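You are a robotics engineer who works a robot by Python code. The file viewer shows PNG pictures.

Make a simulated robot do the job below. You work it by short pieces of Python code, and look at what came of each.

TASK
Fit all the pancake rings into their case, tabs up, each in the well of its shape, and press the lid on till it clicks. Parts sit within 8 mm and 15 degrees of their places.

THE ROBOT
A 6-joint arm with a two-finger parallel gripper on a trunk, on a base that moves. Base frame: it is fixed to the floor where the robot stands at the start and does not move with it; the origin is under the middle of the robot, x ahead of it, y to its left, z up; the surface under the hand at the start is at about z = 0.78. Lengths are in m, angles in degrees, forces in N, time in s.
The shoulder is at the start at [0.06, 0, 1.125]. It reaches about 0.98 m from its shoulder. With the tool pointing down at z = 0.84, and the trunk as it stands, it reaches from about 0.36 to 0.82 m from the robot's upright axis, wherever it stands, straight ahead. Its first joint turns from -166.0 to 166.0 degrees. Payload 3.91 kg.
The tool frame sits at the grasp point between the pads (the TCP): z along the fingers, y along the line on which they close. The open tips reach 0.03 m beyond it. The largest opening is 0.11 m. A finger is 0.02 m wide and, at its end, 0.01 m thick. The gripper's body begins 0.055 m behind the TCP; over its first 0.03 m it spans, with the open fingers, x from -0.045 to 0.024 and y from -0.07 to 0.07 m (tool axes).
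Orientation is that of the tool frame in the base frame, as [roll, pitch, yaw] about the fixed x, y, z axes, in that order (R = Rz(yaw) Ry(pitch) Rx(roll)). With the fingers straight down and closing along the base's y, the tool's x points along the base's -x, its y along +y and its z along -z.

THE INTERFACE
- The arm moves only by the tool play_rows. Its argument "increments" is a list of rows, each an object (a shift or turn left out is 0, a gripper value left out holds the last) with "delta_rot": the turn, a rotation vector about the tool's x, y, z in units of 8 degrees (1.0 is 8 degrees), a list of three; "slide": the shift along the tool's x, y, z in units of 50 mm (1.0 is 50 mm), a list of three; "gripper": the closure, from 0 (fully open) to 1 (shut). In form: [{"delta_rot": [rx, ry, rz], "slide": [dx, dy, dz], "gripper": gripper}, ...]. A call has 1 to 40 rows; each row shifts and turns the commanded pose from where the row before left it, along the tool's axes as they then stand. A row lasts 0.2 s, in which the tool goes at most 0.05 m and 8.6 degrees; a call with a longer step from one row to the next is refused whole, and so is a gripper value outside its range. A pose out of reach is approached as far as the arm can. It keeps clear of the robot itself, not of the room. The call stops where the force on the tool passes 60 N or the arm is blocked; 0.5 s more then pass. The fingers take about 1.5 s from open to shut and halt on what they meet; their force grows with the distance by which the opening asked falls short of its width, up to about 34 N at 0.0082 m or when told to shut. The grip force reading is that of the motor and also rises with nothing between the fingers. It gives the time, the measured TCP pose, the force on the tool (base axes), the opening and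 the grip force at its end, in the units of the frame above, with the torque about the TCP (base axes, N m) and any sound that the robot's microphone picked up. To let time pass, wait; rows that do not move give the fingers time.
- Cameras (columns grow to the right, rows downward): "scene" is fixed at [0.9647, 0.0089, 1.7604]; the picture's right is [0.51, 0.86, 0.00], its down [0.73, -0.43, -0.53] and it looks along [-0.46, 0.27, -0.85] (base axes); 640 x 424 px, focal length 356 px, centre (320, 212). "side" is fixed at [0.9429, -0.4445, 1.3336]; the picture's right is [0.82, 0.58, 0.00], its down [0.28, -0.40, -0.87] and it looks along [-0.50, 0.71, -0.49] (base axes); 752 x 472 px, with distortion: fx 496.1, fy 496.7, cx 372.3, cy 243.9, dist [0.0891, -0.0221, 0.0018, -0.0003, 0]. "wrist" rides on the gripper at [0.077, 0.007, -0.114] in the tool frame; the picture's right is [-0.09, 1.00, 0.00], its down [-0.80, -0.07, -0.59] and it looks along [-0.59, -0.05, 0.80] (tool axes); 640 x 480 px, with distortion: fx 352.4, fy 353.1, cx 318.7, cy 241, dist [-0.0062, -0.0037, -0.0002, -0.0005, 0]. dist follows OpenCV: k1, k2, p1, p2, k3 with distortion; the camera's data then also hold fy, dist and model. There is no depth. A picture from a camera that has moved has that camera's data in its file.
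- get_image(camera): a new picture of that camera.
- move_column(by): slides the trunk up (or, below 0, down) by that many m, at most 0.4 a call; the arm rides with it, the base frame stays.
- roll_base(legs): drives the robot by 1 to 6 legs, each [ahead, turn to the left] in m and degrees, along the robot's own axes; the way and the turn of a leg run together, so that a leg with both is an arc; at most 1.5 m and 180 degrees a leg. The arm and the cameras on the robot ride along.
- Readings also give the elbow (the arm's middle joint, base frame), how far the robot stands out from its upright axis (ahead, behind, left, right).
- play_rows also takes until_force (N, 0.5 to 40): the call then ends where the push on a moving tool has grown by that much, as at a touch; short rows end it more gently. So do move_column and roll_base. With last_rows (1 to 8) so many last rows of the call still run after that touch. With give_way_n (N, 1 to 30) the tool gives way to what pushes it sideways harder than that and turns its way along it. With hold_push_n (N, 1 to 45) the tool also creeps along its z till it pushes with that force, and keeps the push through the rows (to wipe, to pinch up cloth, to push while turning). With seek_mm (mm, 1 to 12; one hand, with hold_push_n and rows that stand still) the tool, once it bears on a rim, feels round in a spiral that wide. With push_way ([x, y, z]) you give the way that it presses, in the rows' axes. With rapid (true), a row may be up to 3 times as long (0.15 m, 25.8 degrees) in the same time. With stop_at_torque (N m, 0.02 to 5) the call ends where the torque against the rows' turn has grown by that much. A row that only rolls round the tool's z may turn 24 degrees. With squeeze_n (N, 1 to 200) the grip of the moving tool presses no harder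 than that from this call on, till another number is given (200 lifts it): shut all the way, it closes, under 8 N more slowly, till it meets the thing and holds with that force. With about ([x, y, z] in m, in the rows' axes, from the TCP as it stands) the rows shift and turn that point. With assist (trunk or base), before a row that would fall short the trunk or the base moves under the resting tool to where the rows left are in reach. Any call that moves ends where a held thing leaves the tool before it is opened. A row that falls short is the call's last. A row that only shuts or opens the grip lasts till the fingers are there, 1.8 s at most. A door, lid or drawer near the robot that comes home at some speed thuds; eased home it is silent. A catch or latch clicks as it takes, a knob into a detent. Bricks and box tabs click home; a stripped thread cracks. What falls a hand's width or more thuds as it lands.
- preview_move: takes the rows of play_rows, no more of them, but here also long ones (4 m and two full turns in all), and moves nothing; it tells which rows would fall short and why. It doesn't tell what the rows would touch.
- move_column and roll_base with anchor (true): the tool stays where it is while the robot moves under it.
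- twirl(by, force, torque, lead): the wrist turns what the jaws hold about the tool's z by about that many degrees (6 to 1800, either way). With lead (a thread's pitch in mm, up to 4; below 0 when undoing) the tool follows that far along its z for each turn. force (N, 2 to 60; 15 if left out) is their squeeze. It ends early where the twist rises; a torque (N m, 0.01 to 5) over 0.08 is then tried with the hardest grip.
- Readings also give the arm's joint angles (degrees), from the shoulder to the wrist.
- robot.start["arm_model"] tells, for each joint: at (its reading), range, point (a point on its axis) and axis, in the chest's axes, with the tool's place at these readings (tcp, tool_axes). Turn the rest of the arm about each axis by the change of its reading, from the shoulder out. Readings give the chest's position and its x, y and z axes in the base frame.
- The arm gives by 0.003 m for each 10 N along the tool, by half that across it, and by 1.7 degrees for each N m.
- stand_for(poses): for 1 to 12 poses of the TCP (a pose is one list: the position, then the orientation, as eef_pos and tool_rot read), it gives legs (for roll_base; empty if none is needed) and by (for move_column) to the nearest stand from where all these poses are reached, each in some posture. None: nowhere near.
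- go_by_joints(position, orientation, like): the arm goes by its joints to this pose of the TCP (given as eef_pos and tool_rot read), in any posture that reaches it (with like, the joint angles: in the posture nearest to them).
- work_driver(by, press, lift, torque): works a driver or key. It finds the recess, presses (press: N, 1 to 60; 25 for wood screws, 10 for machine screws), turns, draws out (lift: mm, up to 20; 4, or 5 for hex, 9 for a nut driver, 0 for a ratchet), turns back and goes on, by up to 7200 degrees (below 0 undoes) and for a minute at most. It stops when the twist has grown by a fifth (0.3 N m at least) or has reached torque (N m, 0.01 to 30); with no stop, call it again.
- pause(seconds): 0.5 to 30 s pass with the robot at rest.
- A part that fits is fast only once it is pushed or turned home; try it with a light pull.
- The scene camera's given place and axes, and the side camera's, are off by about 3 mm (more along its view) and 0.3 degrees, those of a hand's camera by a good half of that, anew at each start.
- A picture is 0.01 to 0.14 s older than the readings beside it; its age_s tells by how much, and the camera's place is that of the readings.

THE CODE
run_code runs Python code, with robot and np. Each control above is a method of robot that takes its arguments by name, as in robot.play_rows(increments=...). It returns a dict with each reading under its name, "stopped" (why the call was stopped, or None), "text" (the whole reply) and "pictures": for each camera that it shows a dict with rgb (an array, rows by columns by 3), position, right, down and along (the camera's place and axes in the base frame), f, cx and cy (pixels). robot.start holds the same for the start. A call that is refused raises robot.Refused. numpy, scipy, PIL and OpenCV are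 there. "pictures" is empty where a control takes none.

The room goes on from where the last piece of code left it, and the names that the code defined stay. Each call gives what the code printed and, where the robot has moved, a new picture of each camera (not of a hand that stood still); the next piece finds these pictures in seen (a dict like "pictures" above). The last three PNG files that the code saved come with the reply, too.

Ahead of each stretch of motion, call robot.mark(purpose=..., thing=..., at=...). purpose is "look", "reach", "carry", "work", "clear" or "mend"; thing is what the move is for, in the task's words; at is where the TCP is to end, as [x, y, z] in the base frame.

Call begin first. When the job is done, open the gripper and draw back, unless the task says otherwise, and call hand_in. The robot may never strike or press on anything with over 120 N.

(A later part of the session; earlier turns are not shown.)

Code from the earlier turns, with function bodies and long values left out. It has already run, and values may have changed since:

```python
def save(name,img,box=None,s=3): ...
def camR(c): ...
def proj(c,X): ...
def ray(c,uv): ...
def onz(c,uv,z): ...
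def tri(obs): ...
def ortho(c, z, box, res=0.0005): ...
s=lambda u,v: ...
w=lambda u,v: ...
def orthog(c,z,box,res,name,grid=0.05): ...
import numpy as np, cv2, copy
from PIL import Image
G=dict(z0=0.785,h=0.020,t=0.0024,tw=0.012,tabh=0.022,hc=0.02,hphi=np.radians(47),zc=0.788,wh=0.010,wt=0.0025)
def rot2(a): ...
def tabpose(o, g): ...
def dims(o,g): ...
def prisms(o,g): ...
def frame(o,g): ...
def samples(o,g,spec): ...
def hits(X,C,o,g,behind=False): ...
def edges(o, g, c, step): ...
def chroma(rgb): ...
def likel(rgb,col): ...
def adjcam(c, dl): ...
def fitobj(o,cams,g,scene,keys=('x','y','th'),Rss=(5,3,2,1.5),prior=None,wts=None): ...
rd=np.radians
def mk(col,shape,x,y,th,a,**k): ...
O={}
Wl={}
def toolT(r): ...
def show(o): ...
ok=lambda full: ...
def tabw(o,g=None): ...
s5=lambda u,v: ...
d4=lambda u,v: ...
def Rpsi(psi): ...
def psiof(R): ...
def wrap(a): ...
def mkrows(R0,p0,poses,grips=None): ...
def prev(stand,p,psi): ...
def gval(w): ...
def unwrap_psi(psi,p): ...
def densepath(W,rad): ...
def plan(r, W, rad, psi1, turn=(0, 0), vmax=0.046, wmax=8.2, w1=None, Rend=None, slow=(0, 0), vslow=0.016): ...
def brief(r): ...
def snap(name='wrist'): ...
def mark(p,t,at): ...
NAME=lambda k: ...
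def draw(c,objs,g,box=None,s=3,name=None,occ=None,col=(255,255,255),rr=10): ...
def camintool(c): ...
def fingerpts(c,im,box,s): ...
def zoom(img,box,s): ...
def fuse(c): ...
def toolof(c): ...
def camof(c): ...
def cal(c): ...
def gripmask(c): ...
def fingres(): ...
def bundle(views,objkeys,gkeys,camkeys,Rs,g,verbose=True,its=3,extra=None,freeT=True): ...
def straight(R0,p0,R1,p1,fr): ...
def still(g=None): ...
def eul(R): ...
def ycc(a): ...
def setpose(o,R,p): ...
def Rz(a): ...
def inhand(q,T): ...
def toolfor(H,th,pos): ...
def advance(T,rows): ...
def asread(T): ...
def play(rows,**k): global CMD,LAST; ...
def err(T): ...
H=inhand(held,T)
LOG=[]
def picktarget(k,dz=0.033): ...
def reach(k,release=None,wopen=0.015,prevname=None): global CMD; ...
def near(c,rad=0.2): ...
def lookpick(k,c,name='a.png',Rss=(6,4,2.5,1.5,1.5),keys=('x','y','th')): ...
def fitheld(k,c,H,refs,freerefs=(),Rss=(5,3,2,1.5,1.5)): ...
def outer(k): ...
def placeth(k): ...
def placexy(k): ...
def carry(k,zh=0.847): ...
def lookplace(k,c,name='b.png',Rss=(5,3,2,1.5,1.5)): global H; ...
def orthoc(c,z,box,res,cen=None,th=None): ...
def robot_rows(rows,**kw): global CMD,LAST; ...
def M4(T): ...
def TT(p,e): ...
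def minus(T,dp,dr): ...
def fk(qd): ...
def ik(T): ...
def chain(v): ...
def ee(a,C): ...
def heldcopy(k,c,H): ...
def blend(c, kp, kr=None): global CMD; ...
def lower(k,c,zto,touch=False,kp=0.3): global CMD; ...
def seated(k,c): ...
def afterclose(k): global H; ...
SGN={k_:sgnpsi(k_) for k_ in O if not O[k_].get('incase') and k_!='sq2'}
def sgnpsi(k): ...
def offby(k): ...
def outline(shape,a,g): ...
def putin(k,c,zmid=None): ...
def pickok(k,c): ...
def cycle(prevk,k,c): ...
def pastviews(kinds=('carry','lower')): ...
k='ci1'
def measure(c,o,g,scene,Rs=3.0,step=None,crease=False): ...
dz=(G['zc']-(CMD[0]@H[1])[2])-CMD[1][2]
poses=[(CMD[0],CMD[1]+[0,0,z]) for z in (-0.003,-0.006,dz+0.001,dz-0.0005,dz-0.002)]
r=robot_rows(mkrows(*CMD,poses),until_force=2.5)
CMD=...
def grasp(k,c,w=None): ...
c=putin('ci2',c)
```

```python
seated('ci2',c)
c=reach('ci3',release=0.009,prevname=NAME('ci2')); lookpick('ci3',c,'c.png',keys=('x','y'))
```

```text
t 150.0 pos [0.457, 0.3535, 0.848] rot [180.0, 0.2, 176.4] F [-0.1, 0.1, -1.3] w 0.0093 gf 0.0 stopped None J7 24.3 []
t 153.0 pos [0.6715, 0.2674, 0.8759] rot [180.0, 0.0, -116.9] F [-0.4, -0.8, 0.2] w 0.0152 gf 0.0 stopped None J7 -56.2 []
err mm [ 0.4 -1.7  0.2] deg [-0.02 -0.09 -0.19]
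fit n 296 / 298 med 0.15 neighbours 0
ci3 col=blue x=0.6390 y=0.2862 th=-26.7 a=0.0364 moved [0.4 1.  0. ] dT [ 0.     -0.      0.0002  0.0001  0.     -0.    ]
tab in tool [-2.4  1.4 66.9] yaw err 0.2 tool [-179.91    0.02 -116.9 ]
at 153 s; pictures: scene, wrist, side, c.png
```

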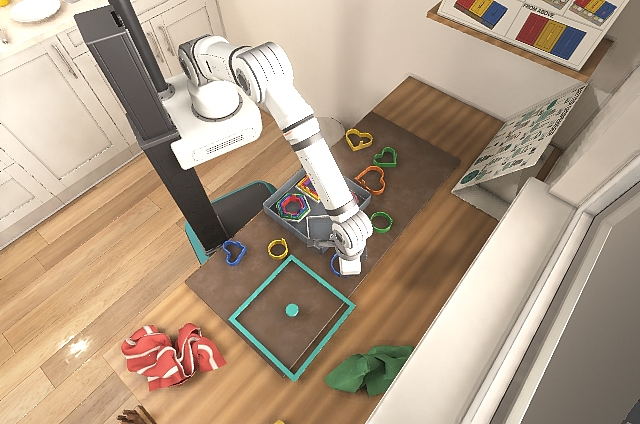

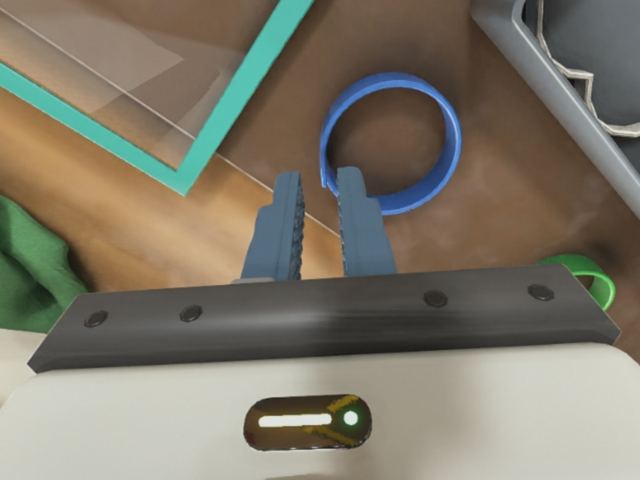

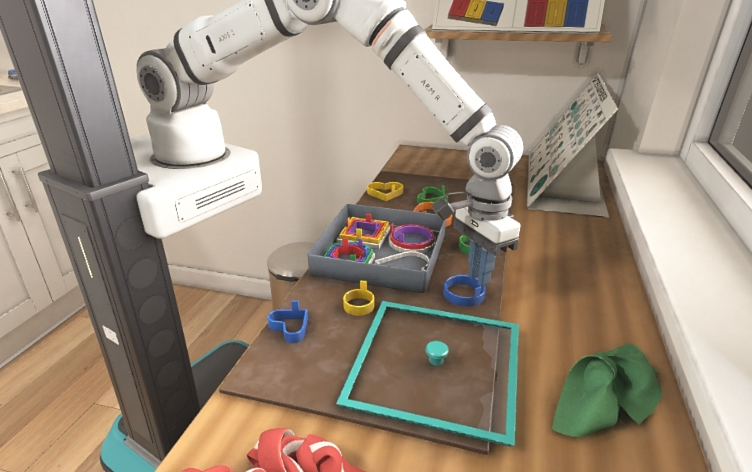

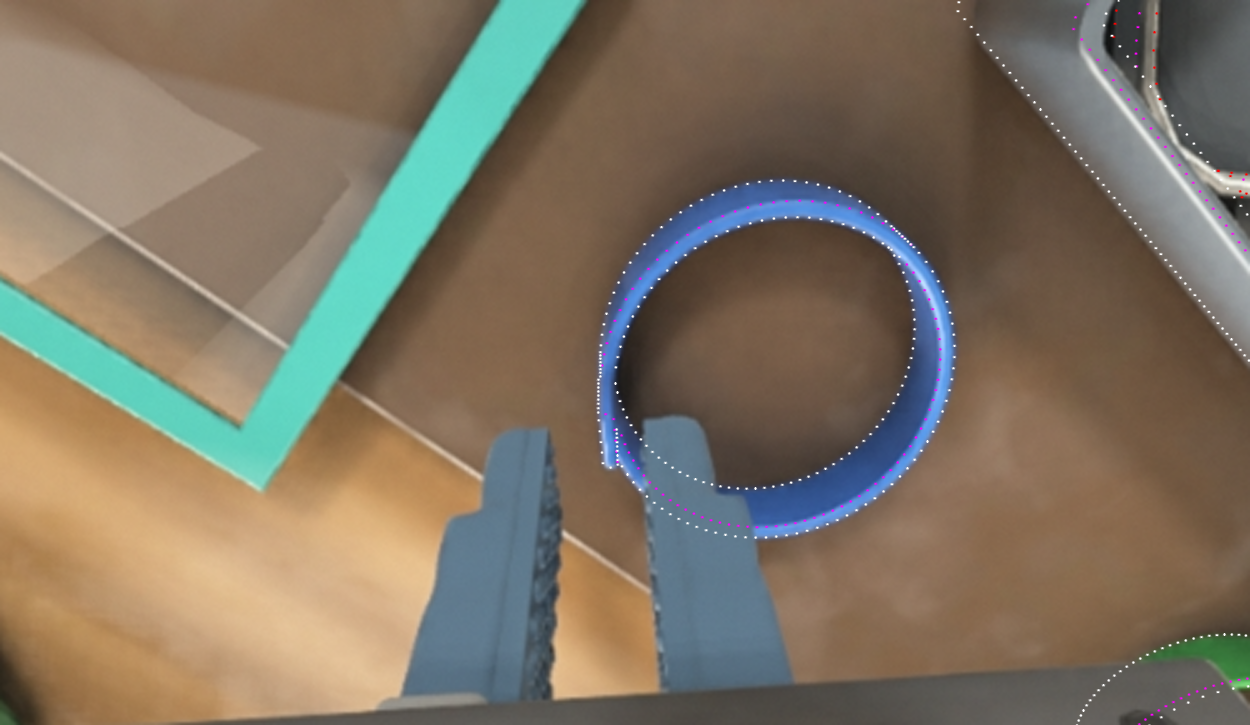

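```python
c=grasp('ci3',c); c=carry('ci3'); c=putin('ci3',c)
seated('ci3',c)
SGN['ci4']=rd(-90)
c=reach('ci4',release=0.009,prevname=NAME('ci3')); lookpick('ci4',c,'c.png',keys=('x','y'))
```

```text
t 154.8 pos [0.6729, 0.2702, 0.8417] rot [-179.9, -0.1, -117.1] F [0.4, 0.1, 0.2] w 0.0018 gf 34.5 stopped None J7 -55.8 []
err mm [ 1.1  0.3 -0.5] deg [-0.12 -0.11 -0.3 ] tab in tool [ 1.5 -0.2 32.5] tool [-179.85   -0.06 -117.01] dT [ 0.      0.     -0.0002 -0.0001 -0.0001  0.    ]
t 157.1 pos [0.4916, 0.3803, 0.8971] rot [-179.9, -0.2, -117.1] F [0.3, 0.1, -0.4] w 0.0018 gf 34.9 stopped None J7 -41.0 []
err mm [ 0.3  0.7 -1.1] deg [-0.05  0.03 -0.36]
ref n (256, 273, np.float64(0.24)) moved [0.2 0.1 0. ] | held n 265 265 0.14 slip [-0.1 -0.1 -0.1] [-0.1 -0.   0.1]
ci3 col=blue x=0.4587 y=0.3957 th=-27.1 a=0.0364 rx=-0.0 ry=0.1 z=0.8459
ring-ref mm [-0.2  1.2] ref-well [ 0.4 -0.7] dth -0.36 dT [-0.0005  0.0001 -0.     -0.     -0.0004  0.0011] err mm [-0.2  0.8 -1.1] deg [-0.05  0.01 -0.3 ]
shift [  0.   -0.3 -27.8]
t 158.9 pos [0.4896, 0.3788, 0.8706] rot [-179.9, -0.1, -117.1] F [0.0, -0.6, 0.3] w 0.0018 rows 7 stopped 
ref n (191, 199, np.float64(0.33)) moved [0. 0. 0.] | held n 254 254 0.15 slip [-0. -0. -0.] [-0.2 -0.1  0.1]
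ci3 col=blue x=0.4579 y=0.3936 th=-27.1 a=0.0364 rx=0.1 ry=0.3 z=0.8192
ring-ref mm [-1.1 -0.9] ref-well [ 0.4 -0.7] dth -0.35 dT [ 0.      0.0005  0.0004 -0.0001 -0.0002  0.0012] err mm [-1.  -1.2  0.4] deg [ 0.05  0.05 -0.14]
shift [  0.6   0.7 -23.1]
t 161.1 pos [0.4913, 0.38, 0.847] rot [180.0, -0.1, -117.1] F [0.5, -0.3, 0.9] w 0.0018 rows 8 stopped stopped in row 8: the force on the tool 
ref n (182, 188, np.float64(0.41)) moved [0. 0. 0.] | held n 192 196 0.2 slip [-0.1  0.1  0.2] [-0.1  0.   0.1]
ci3 col=blue x=0.4587 y=0.3949 th=-27.1 a=0.0364 rx=0.1 ry=0.5 z=0.7959
ring-ref mm [-0.2  0.4] ref-well [ 0.4 -0.7] dth -0.44 dT [-0.0001  0.0002  0.     -0.0002 -0.0002  0.0014] err mm [-0.1 -0.   0. ] deg [ 0.07  0.07 -0.11]
t 161.7 pos [0.4913, 0.38, 0.8468] rot [-180.0, 0.0, -116.4] F [-0.2, -0.2, 0.9] w 0.0091 gf 0.0 stopped None J7 -41.6 []
t 164.7 pos [0.6005, 0.482, 0.8753] rot [-180.0, 0.2, -50.3] F [0.0, 0.4, -0.2] w 0.0151 gf 0.1 stopped None J7 -103.5 []
err mm [-0.1  1.9 -0.6] deg [ 0.19  0.15 -0.13]
fit n 263 / 263 med 0.15 neighbours 0
ci4 col=green x=0.5779 y=0.4619 th=39.8 a=0.0314 moved [0.5 1.4 0. ] dT [-0.      0.      0.0004 -0.0001  0.0002 -0.    ]
tab in tool [ 1.  -0.1 66.4] yaw err 0.1 tool [179.99   0.24 -50.37]
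at 165 s; pictures: scene, wrist, side, a.png, b.png, c.png
```

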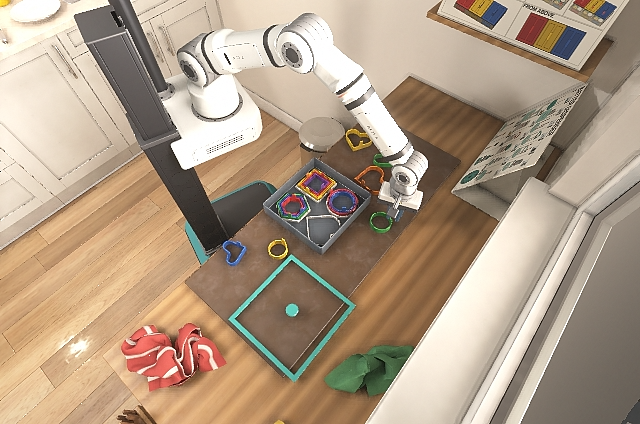

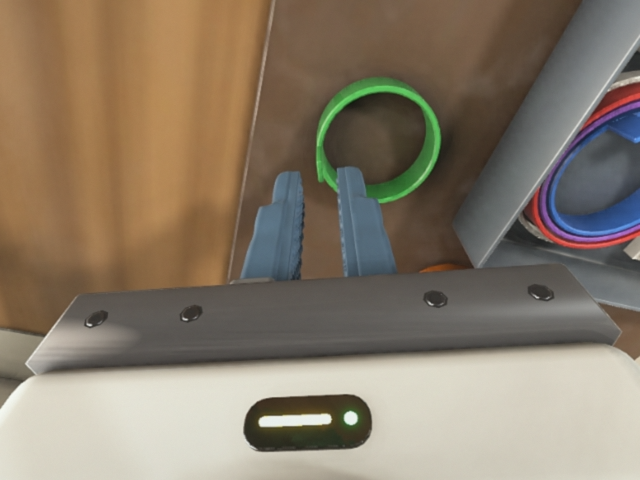

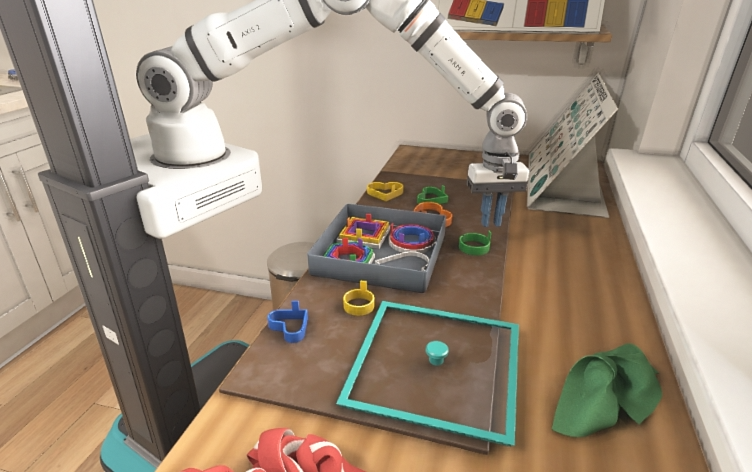

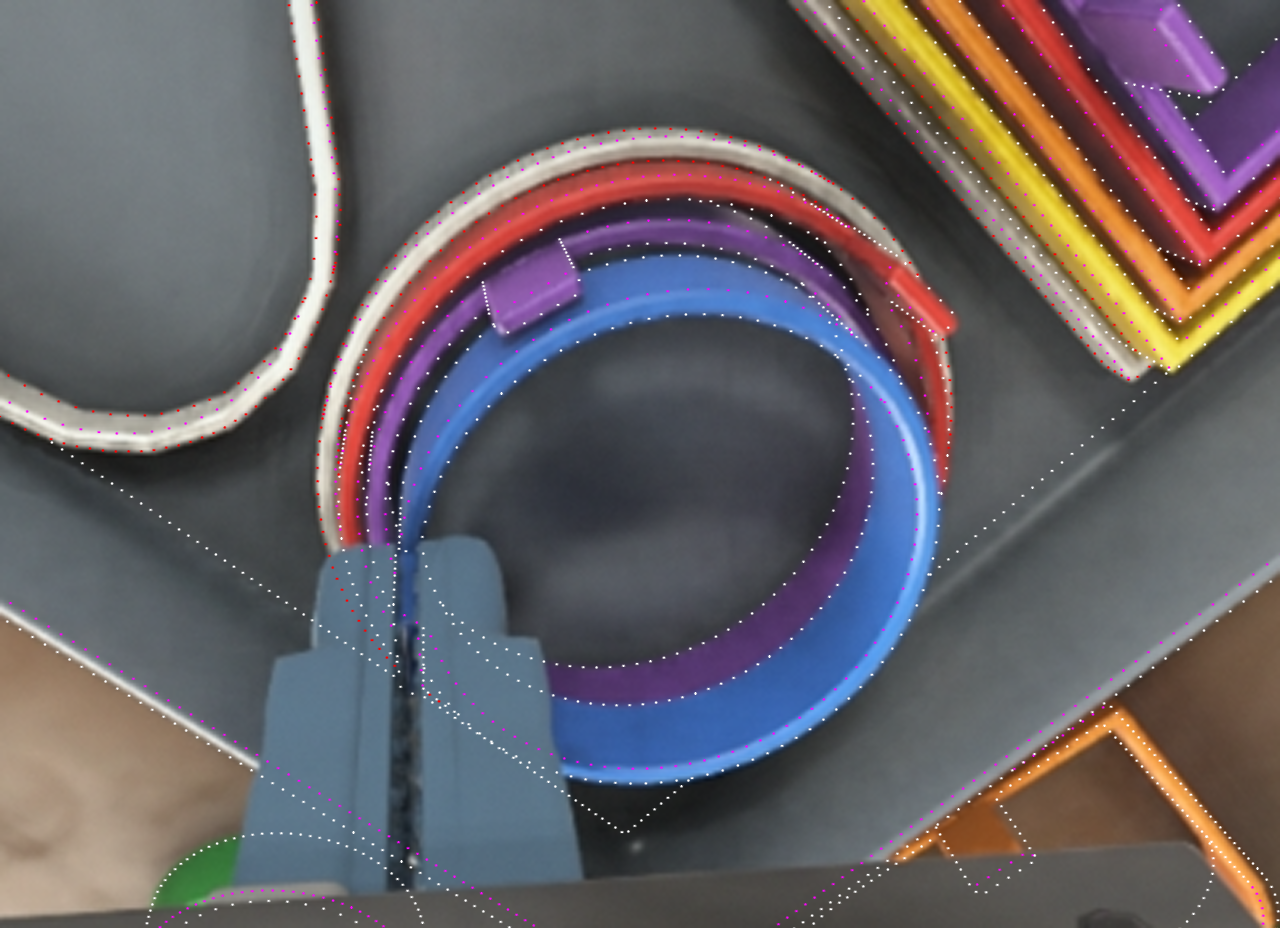

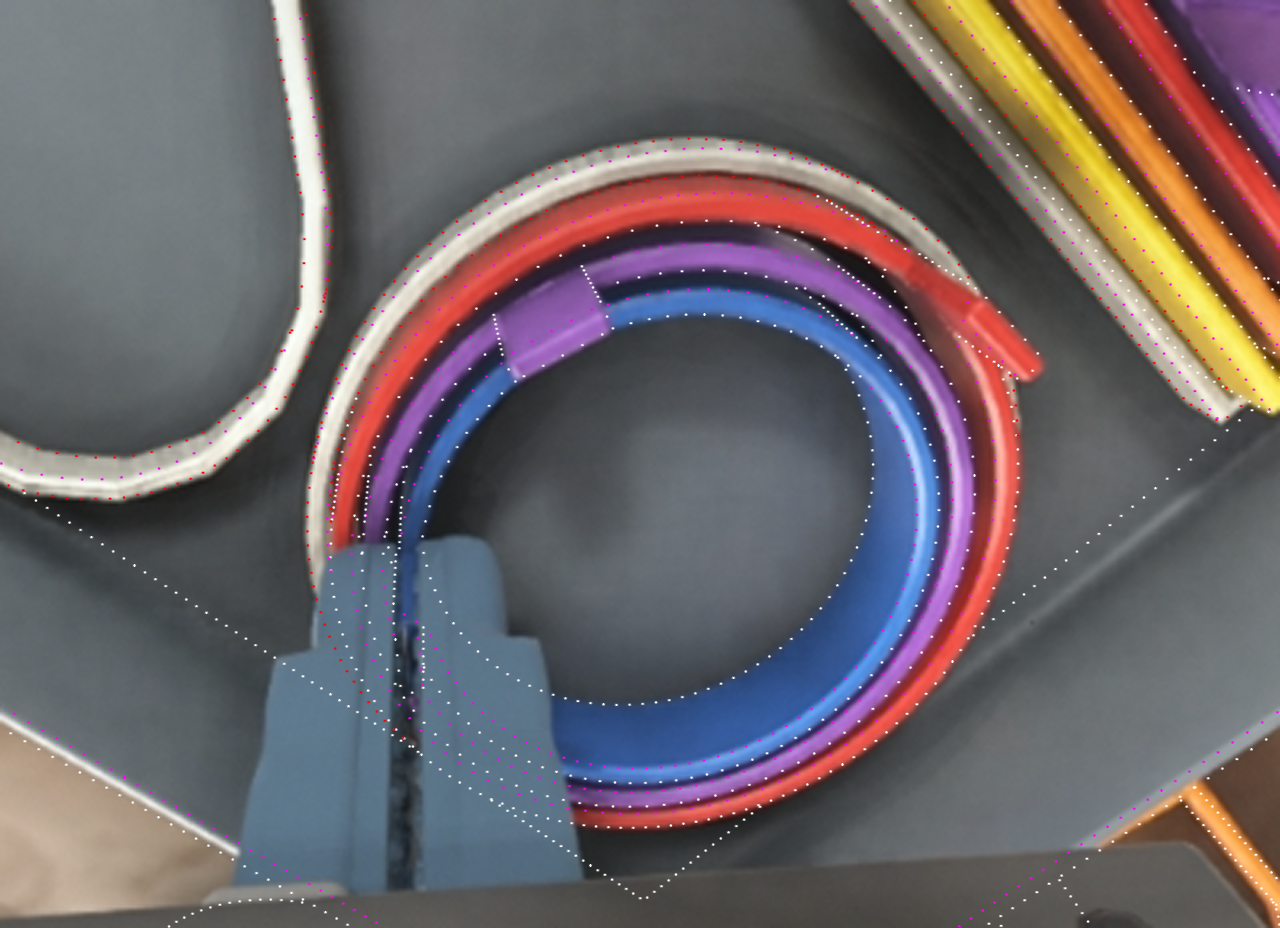

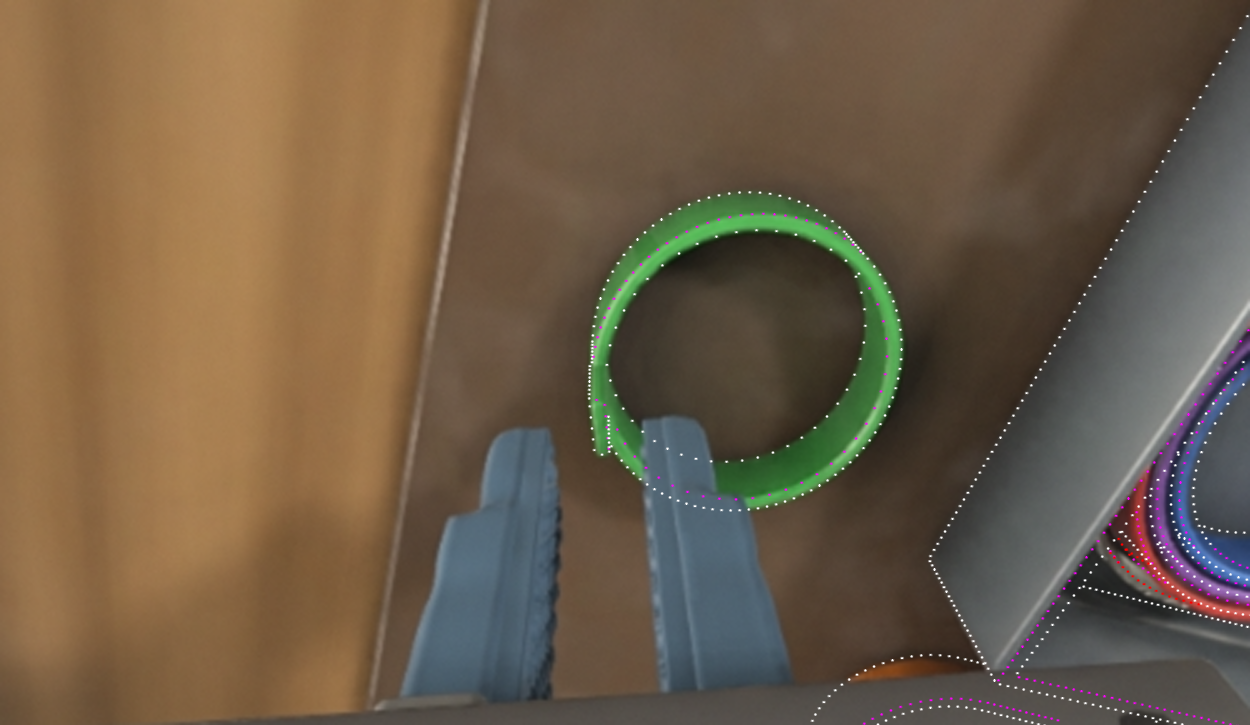

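```python
c=grasp('ci4',c); c=carry('ci4'); c=putin('ci4',c)
seated('ci4',c)
c=reach('ci5',release=0.009,prevname=NAME('ci4')); lookpick('ci5',c,'c.png',keys=('x','y'))
```

```text
t 166.6 pos [0.6015, 0.4812, 0.8422] rot [180.0, 0.1, -50.0] F [-0.1, 0.3, 0.4] w 0.0014 gf 34.4 stopped None J7 -103.5 []
err mm [-0.3 -0.6  0.3] deg [ 0.05 -0.02  0.15] tab in tool [-0.1 -0.3 33.3] tool [-179.95    0.03  -50.1 ] dT [ 0.     -0.      0.0002 -0.     -0.     -0.    ]
t 168.5 pos [0.4829, 0.4128, 0.8998] rot [180.0, 0.1, -50.1] F [0.5, -0.6, -0.1] w 0.0014 gf 33.8 stopped None J7 -104.3 []
err mm [ 0.  -1.3  0.9] deg [ 0.04 -0.01  0.12]
ref n (204, 212, np.float64(0.22)) moved [-0.  0.  0.] | held n 208 218 0.23 slip [-0.1  0.   0.3] [-0.3 -0.1 -0. ]
ci4 col=green x=0.4591 y=0.3927 th=39.9 a=0.0314 rx=0.1 ry=0.3 z=0.8477
ring-ref mm [ 0.3 -2.2] ref-well [ 0.1 -0.3] dth 0.12 dT [ 0.0003 -0.0009  0.     -0.001  -0.0006 -0.    ] err mm [ 0.4 -2.2  0.9] deg [-0.01 -0.05  0.12]
shift [ -0.2   0.7 -28.2]
t 170.2 pos [0.4838, 0.4156, 0.8717] rot [180.0, 0.1, -50.0] F [-0.1, 0.7, -0.6] w 0.0014 rows 7 stopped 
ref n (162, 172, np.float64(0.41)) moved [0. 0. 0.] | held n 209 209 0.12 slip [-0.  0. -0.] [ 0.   0.1 -0. ]
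ci4 col=green x=0.4596 y=0.3966 th=40.0 a=0.0314 rx=0.1 ry=0.3 z=0.8190
ring-ref mm [0.9 1.7] ref-well [ 0.1 -0.3] dth 0.2 dT [ 0.     -0.0001 -0.0002 -0.0006 -0.0007 -0.0003] err mm [1.  1.7 0. ] deg [-0.04  0.16  0.15]
shift [ -0.6  -1.1 -22.9]
t 172.5 pos [0.4829, 0.4149, 0.8483] rot [180.0, 0.1, -50.0] F [0.0, -0.4, 0.3] w 0.0014 rows 8 stopped stopped in row 8: the force on the tool 
ref n (156, 165, np.float64(0.23)) moved [0. 0. 0.] | held n 145 157 0.11 slip [-0.   0.   0.1] [-0.1  0.   0. ]
ci4 col=green x=0.4585 y=0.3949 th=39.9 a=0.0314 rx=0.1 ry=0.3 z=0.7961
ring-ref mm [-0.2 -0.1] ref-well [ 0.1 -0.3] dth 0.16 dT [ 0.     -0.0006 -0.     -0.0005 -0.0005  0.0002] err mm [-0.  -0.1 -0. ] deg [-0.    0.13  0.09]
t 173.3 pos [0.483, 0.415, 0.848] rot [180.0, 0.1, -50.0] F [-0.8, 0.0, -0.2] w 0.0094 gf 0.1 stopped None J7 -104.1 []
t 177.4 pos [0.4916, 0.1665, 0.8754] rot [179.7, 0.2, -164.1] F [-0.3, -0.6, -0.2] w 0.0153 gf 0.0 stopped None J7 -19.2 []
err mm [ 0.1 -0.3 -0.8] deg [ 0.21 -0.16 -0.28]
fit n 139 / 189 med 0.2 neighbours 0
ci5 col=yellow x=0.4989 y=0.1411 th=106.2 a=0.0264 moved [-0.6 -0.9  0. ] dT [-0.      0.     -0.     -0.0001  0.     -0.    ]
tab in tool [ 1.1 -0.5 65.8] yaw err 0.3 tool [ 179.85    0.21 -164.06]
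at 177 s; pictures: scene, wrist, side, a.png, b.png, c.png
```

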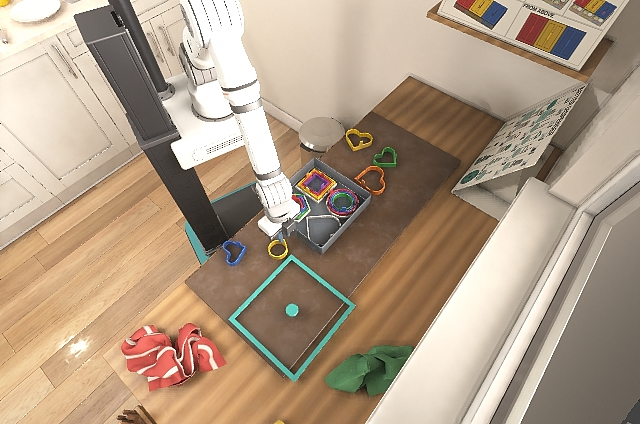

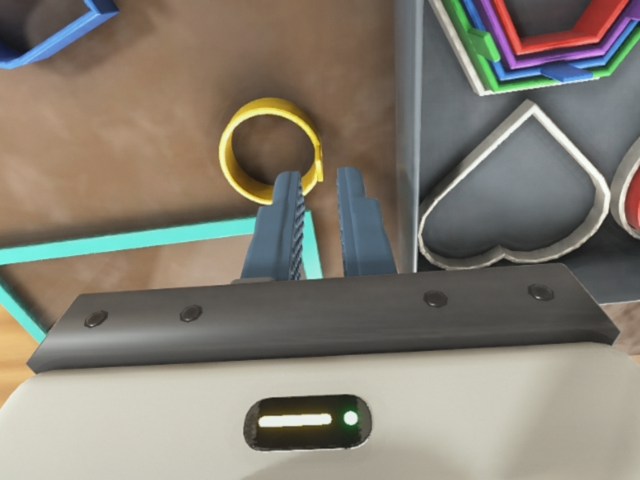

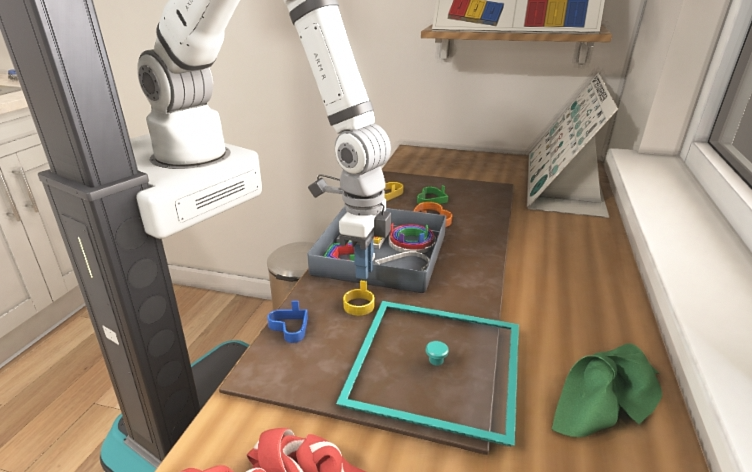

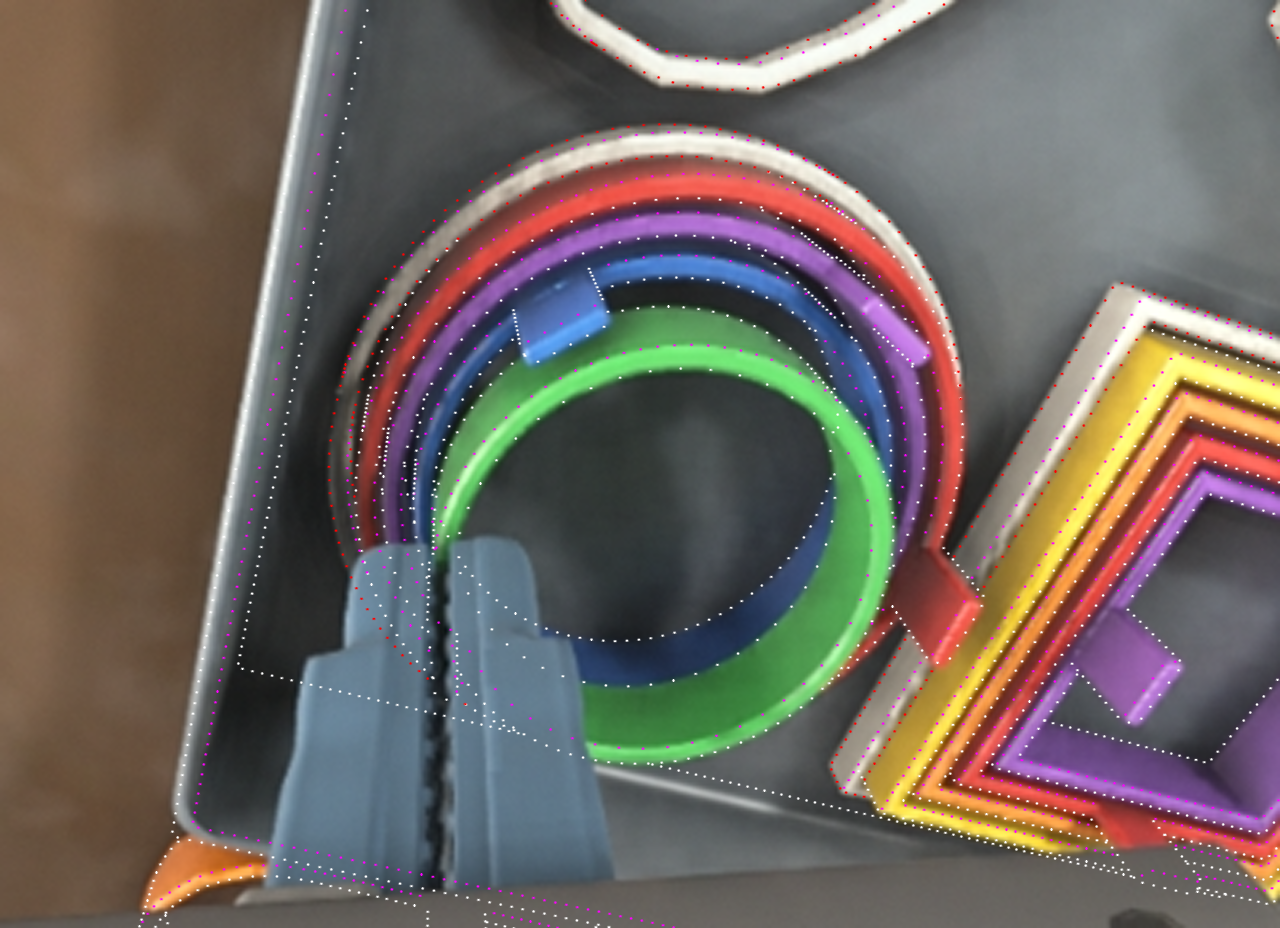

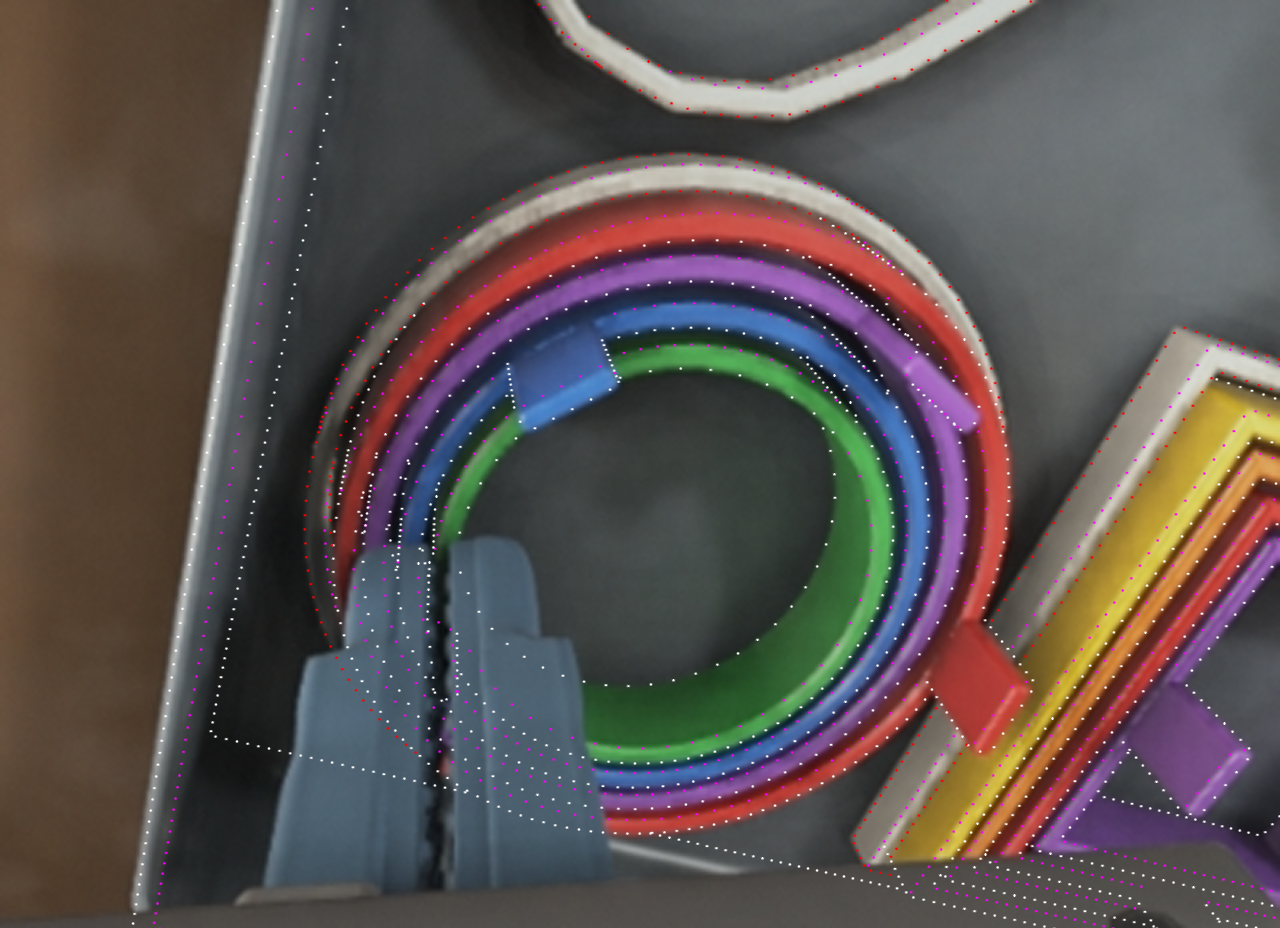

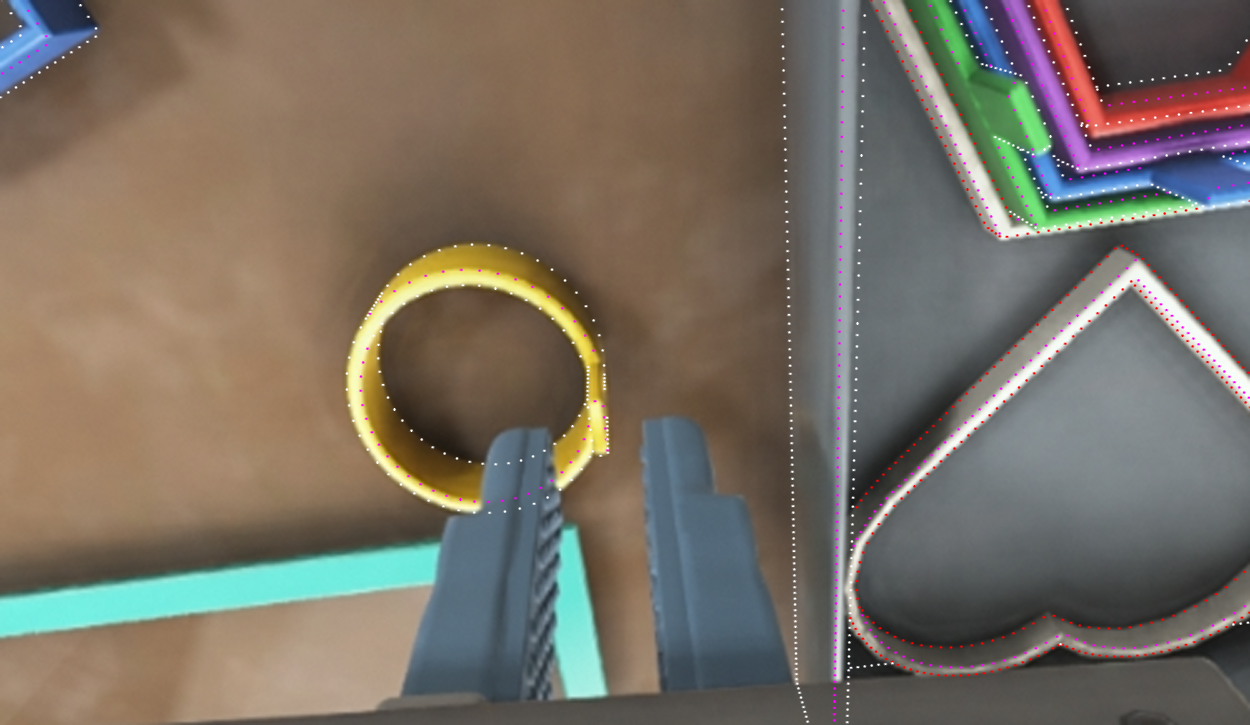

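```python
c=grasp('ci5',c); c=carry('ci5'); c=putin('ci5',c)
```

```text
t 179.1 pos [0.4902, 0.1661, 0.8416] rot [179.7, 0.2, -163.5] F [0.2, 0.4, 0.6] w 0.0017 gf 33.6 stopped None J7 -19.9 []
err mm [-1.  -0.4  0.2] deg [ 0.29 -0.08  0.3 ] tab in tool [-0.1  0.  33.2] tool [ 179.75    0.16 -163.48] dT [ 0. -0.  0. -0.  0. -0.]
t 181.8 pos [0.4519, 0.4211, 0.8993] rot [179.7, 0.2, -163.6] F [0.2, 0.4, -0.4] w 0.0016 gf 33.2 stopped None J7 10.7 []
err mm [0.7 0.1 0.4] deg [-0.01 -0.03  0.19]
ref n (125, 148, np.float64(0.18)) moved [0.  0.1 0. ] | held n 156 166 0.12 slip [ 0.2  0.2 -0.1] [-0.1  0.1  0.1]
ci5 col=yellow x=0.4587 y=0.3944 th=106.4 a=0.0264 rx=0.2 ry=-0.1 z=0.8476
ring-ref mm [ 0.2 -0.5] ref-well [-0.  -0.3] dth 0.19 dT [-0.0004 -0.0007  0.0001 -0.0001  0.0009  0.0012] err mm [ 0.3 -0.7  0.5] deg [-0.02  0.02  0.26]
shift [  0.1   0.2 -28.4]
t 183.6 pos [0.4511, 0.4231, 0.8695] rot [179.8, 0.1, -163.7] F [0.3, -0.5, -0.1] w 0.0016 rows 7 stopped 
ref n (102, 133, np.float64(0.5)) moved [0. 0. 0.] | held n 162 166 0.09 slip [-0.1 -0.   0.1] [-0.1 -0.  -0. ]
ci5 col=yellow x=0.4585 y=0.3962 th=106.2 a=0.0264 rx=0.2 ry=-0.1 z=0.8183
ring-ref mm [-0.   1.3] ref-well [-0.  -0.3] dth -0.01 dT [ 0.0001 -0.0012  0.0003 -0.0004  0.0006 -0.0004] err mm [-0.1  1.3 -0.5] deg [-0.15  0.06 -0.03]
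shift [ -0.   -0.8 -22.4]
t 185.7 pos [0.452, 0.4203, 0.8481] rot [179.8, 0.2, -163.7] F [0.6, -0.8, 0.6] w 0.0016 rows 8 stopped stopped in row 8: the force on the tool 
ref n (110, 110, np.float64(0.17)) moved [0. 0. 0.] | held n 117 117 0.15 slip [-0.   0.1  0.1] [ 0.1  0.  -0. ]
ci5 col=yellow x=0.4599 y=0.3948 th=106.3 a=0.0264 rx=0.1 ry=-0.0 z=0.7963
ring-ref mm [ 1.4 -0.1] ref-well [-0.  -0.3] dth 0.04 dT [ 0.0004  0.0001 -0.0001  0.0001  0.0004 -0.0001] err mm [ 1.3 -0.2 -0.1] deg [-0.08 -0.04  0.03]
at 186 s; pictures: scene, wrist, side, a.png, b.png
```

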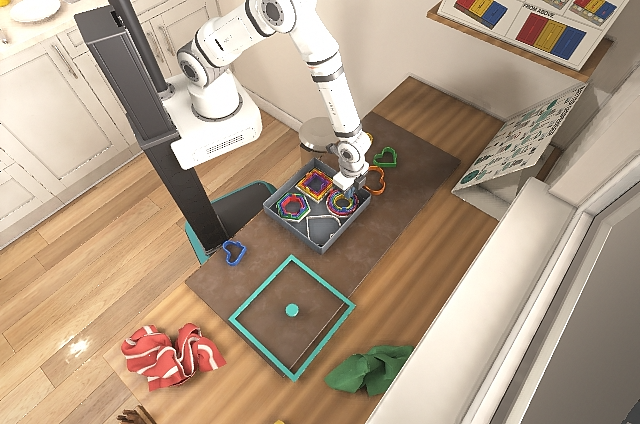

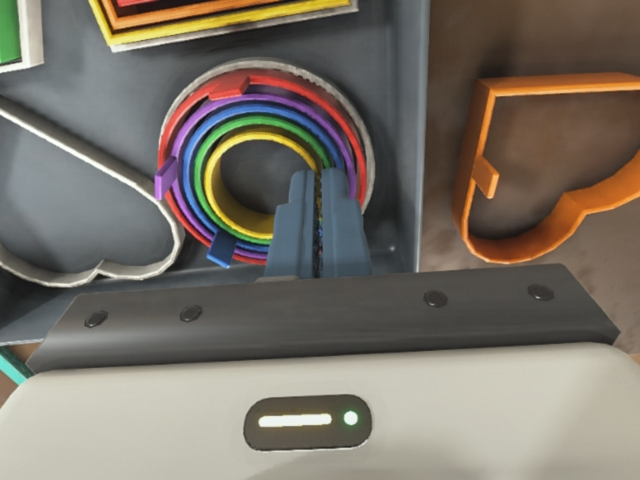

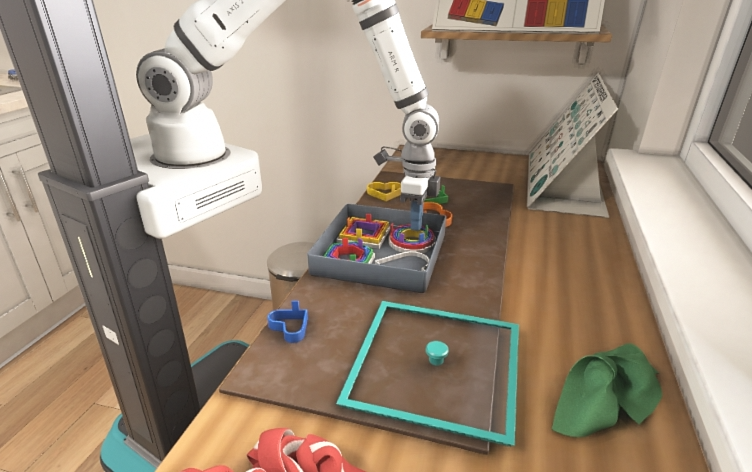

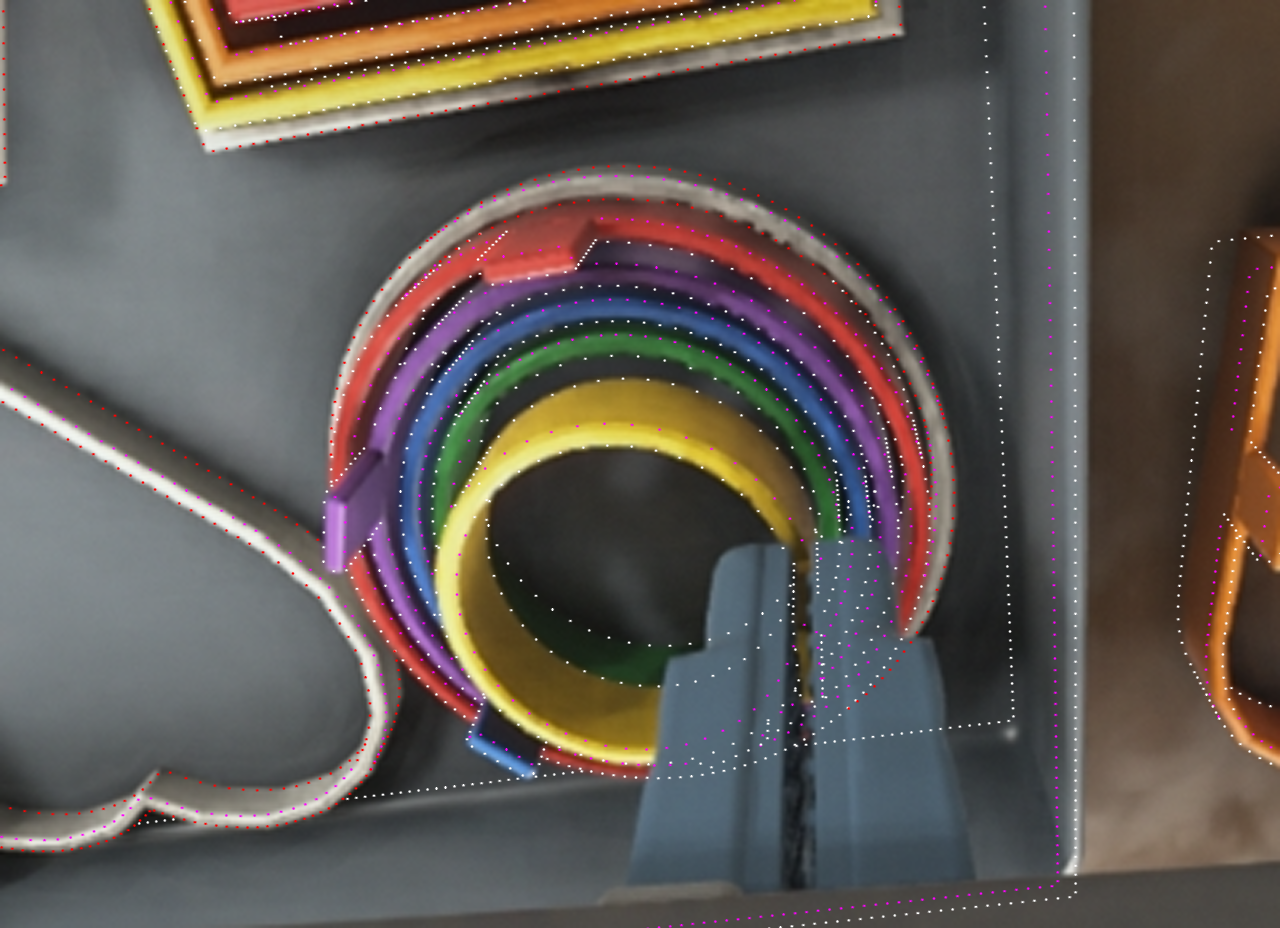

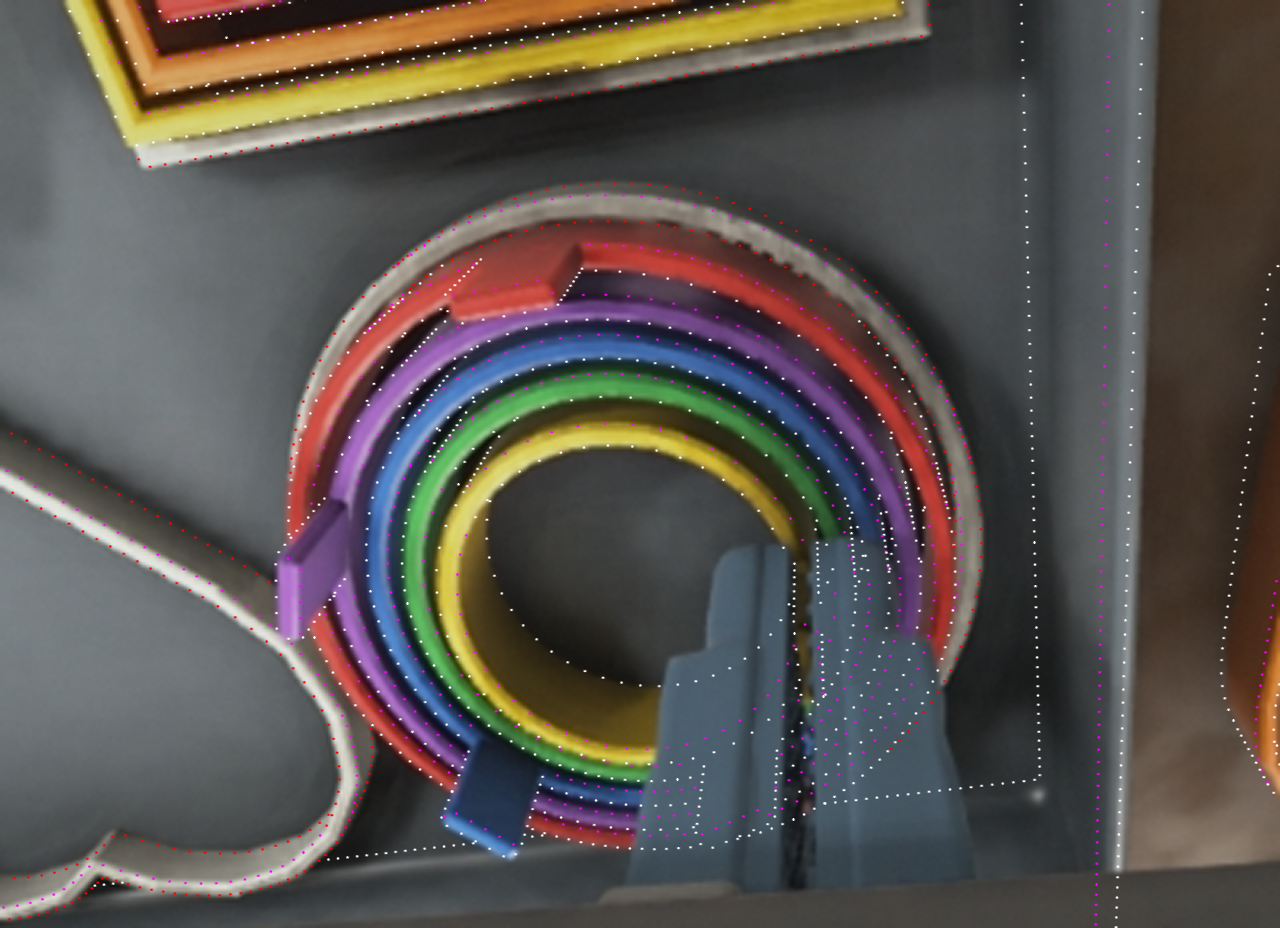

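```python
seated('ci5',c); c_last=c
def orthoo(c,o,z,box=(-0.045,0.085,-0.068,0.068),res=0.0002,g=None):
    g=g or G
    im=orthoc(cal(c),z,box,res,np.array([o['x'],o['y']]),o['th'])
    t=dims(o,g)[0]
    for a in (o['a']-t/2,o['a']+t/2):
        P_=outline('heart',a,g); cv2.polylines(im,[np.round(np.stack([(P_[:,1]-box[2])/res,(P_[:,0]-box[0])/res],1)*16).astype(np.int32)],True,(0,255,255),1,cv2.LINE_AA,4)
    return im
ent=lambda kind,k_:[e[2] for e in LOG if e[0]==kind and e[1]==k_]
zt=G['z0']+G['h']
Image.fromarray(np.hstack([orthoo(ent('lower','ci5')[0],O['he1'],zt),orthoo(ent('carry','ci5')[0],O['he1'],zt)])).save('a.png')
Image.fromarray(np.hstack([orthoo(ent('lower','hx2')[0],Wl['heart'],G['zc']+G['wh']),orthoo(ent('reach','ci5')[0],Wl['heart'],G['zc']+G['wh'])])).save('b.png')
Image.fromarray(np.hstack([orthoo(ent('reach','sq2')[0],O['he3'],zt),orthoo(ent('reach','hx4')[0],O['he4'],zt)])).save('c.png')
```

```text
at 186 s; pictures: a.png, b.png, c.png
```

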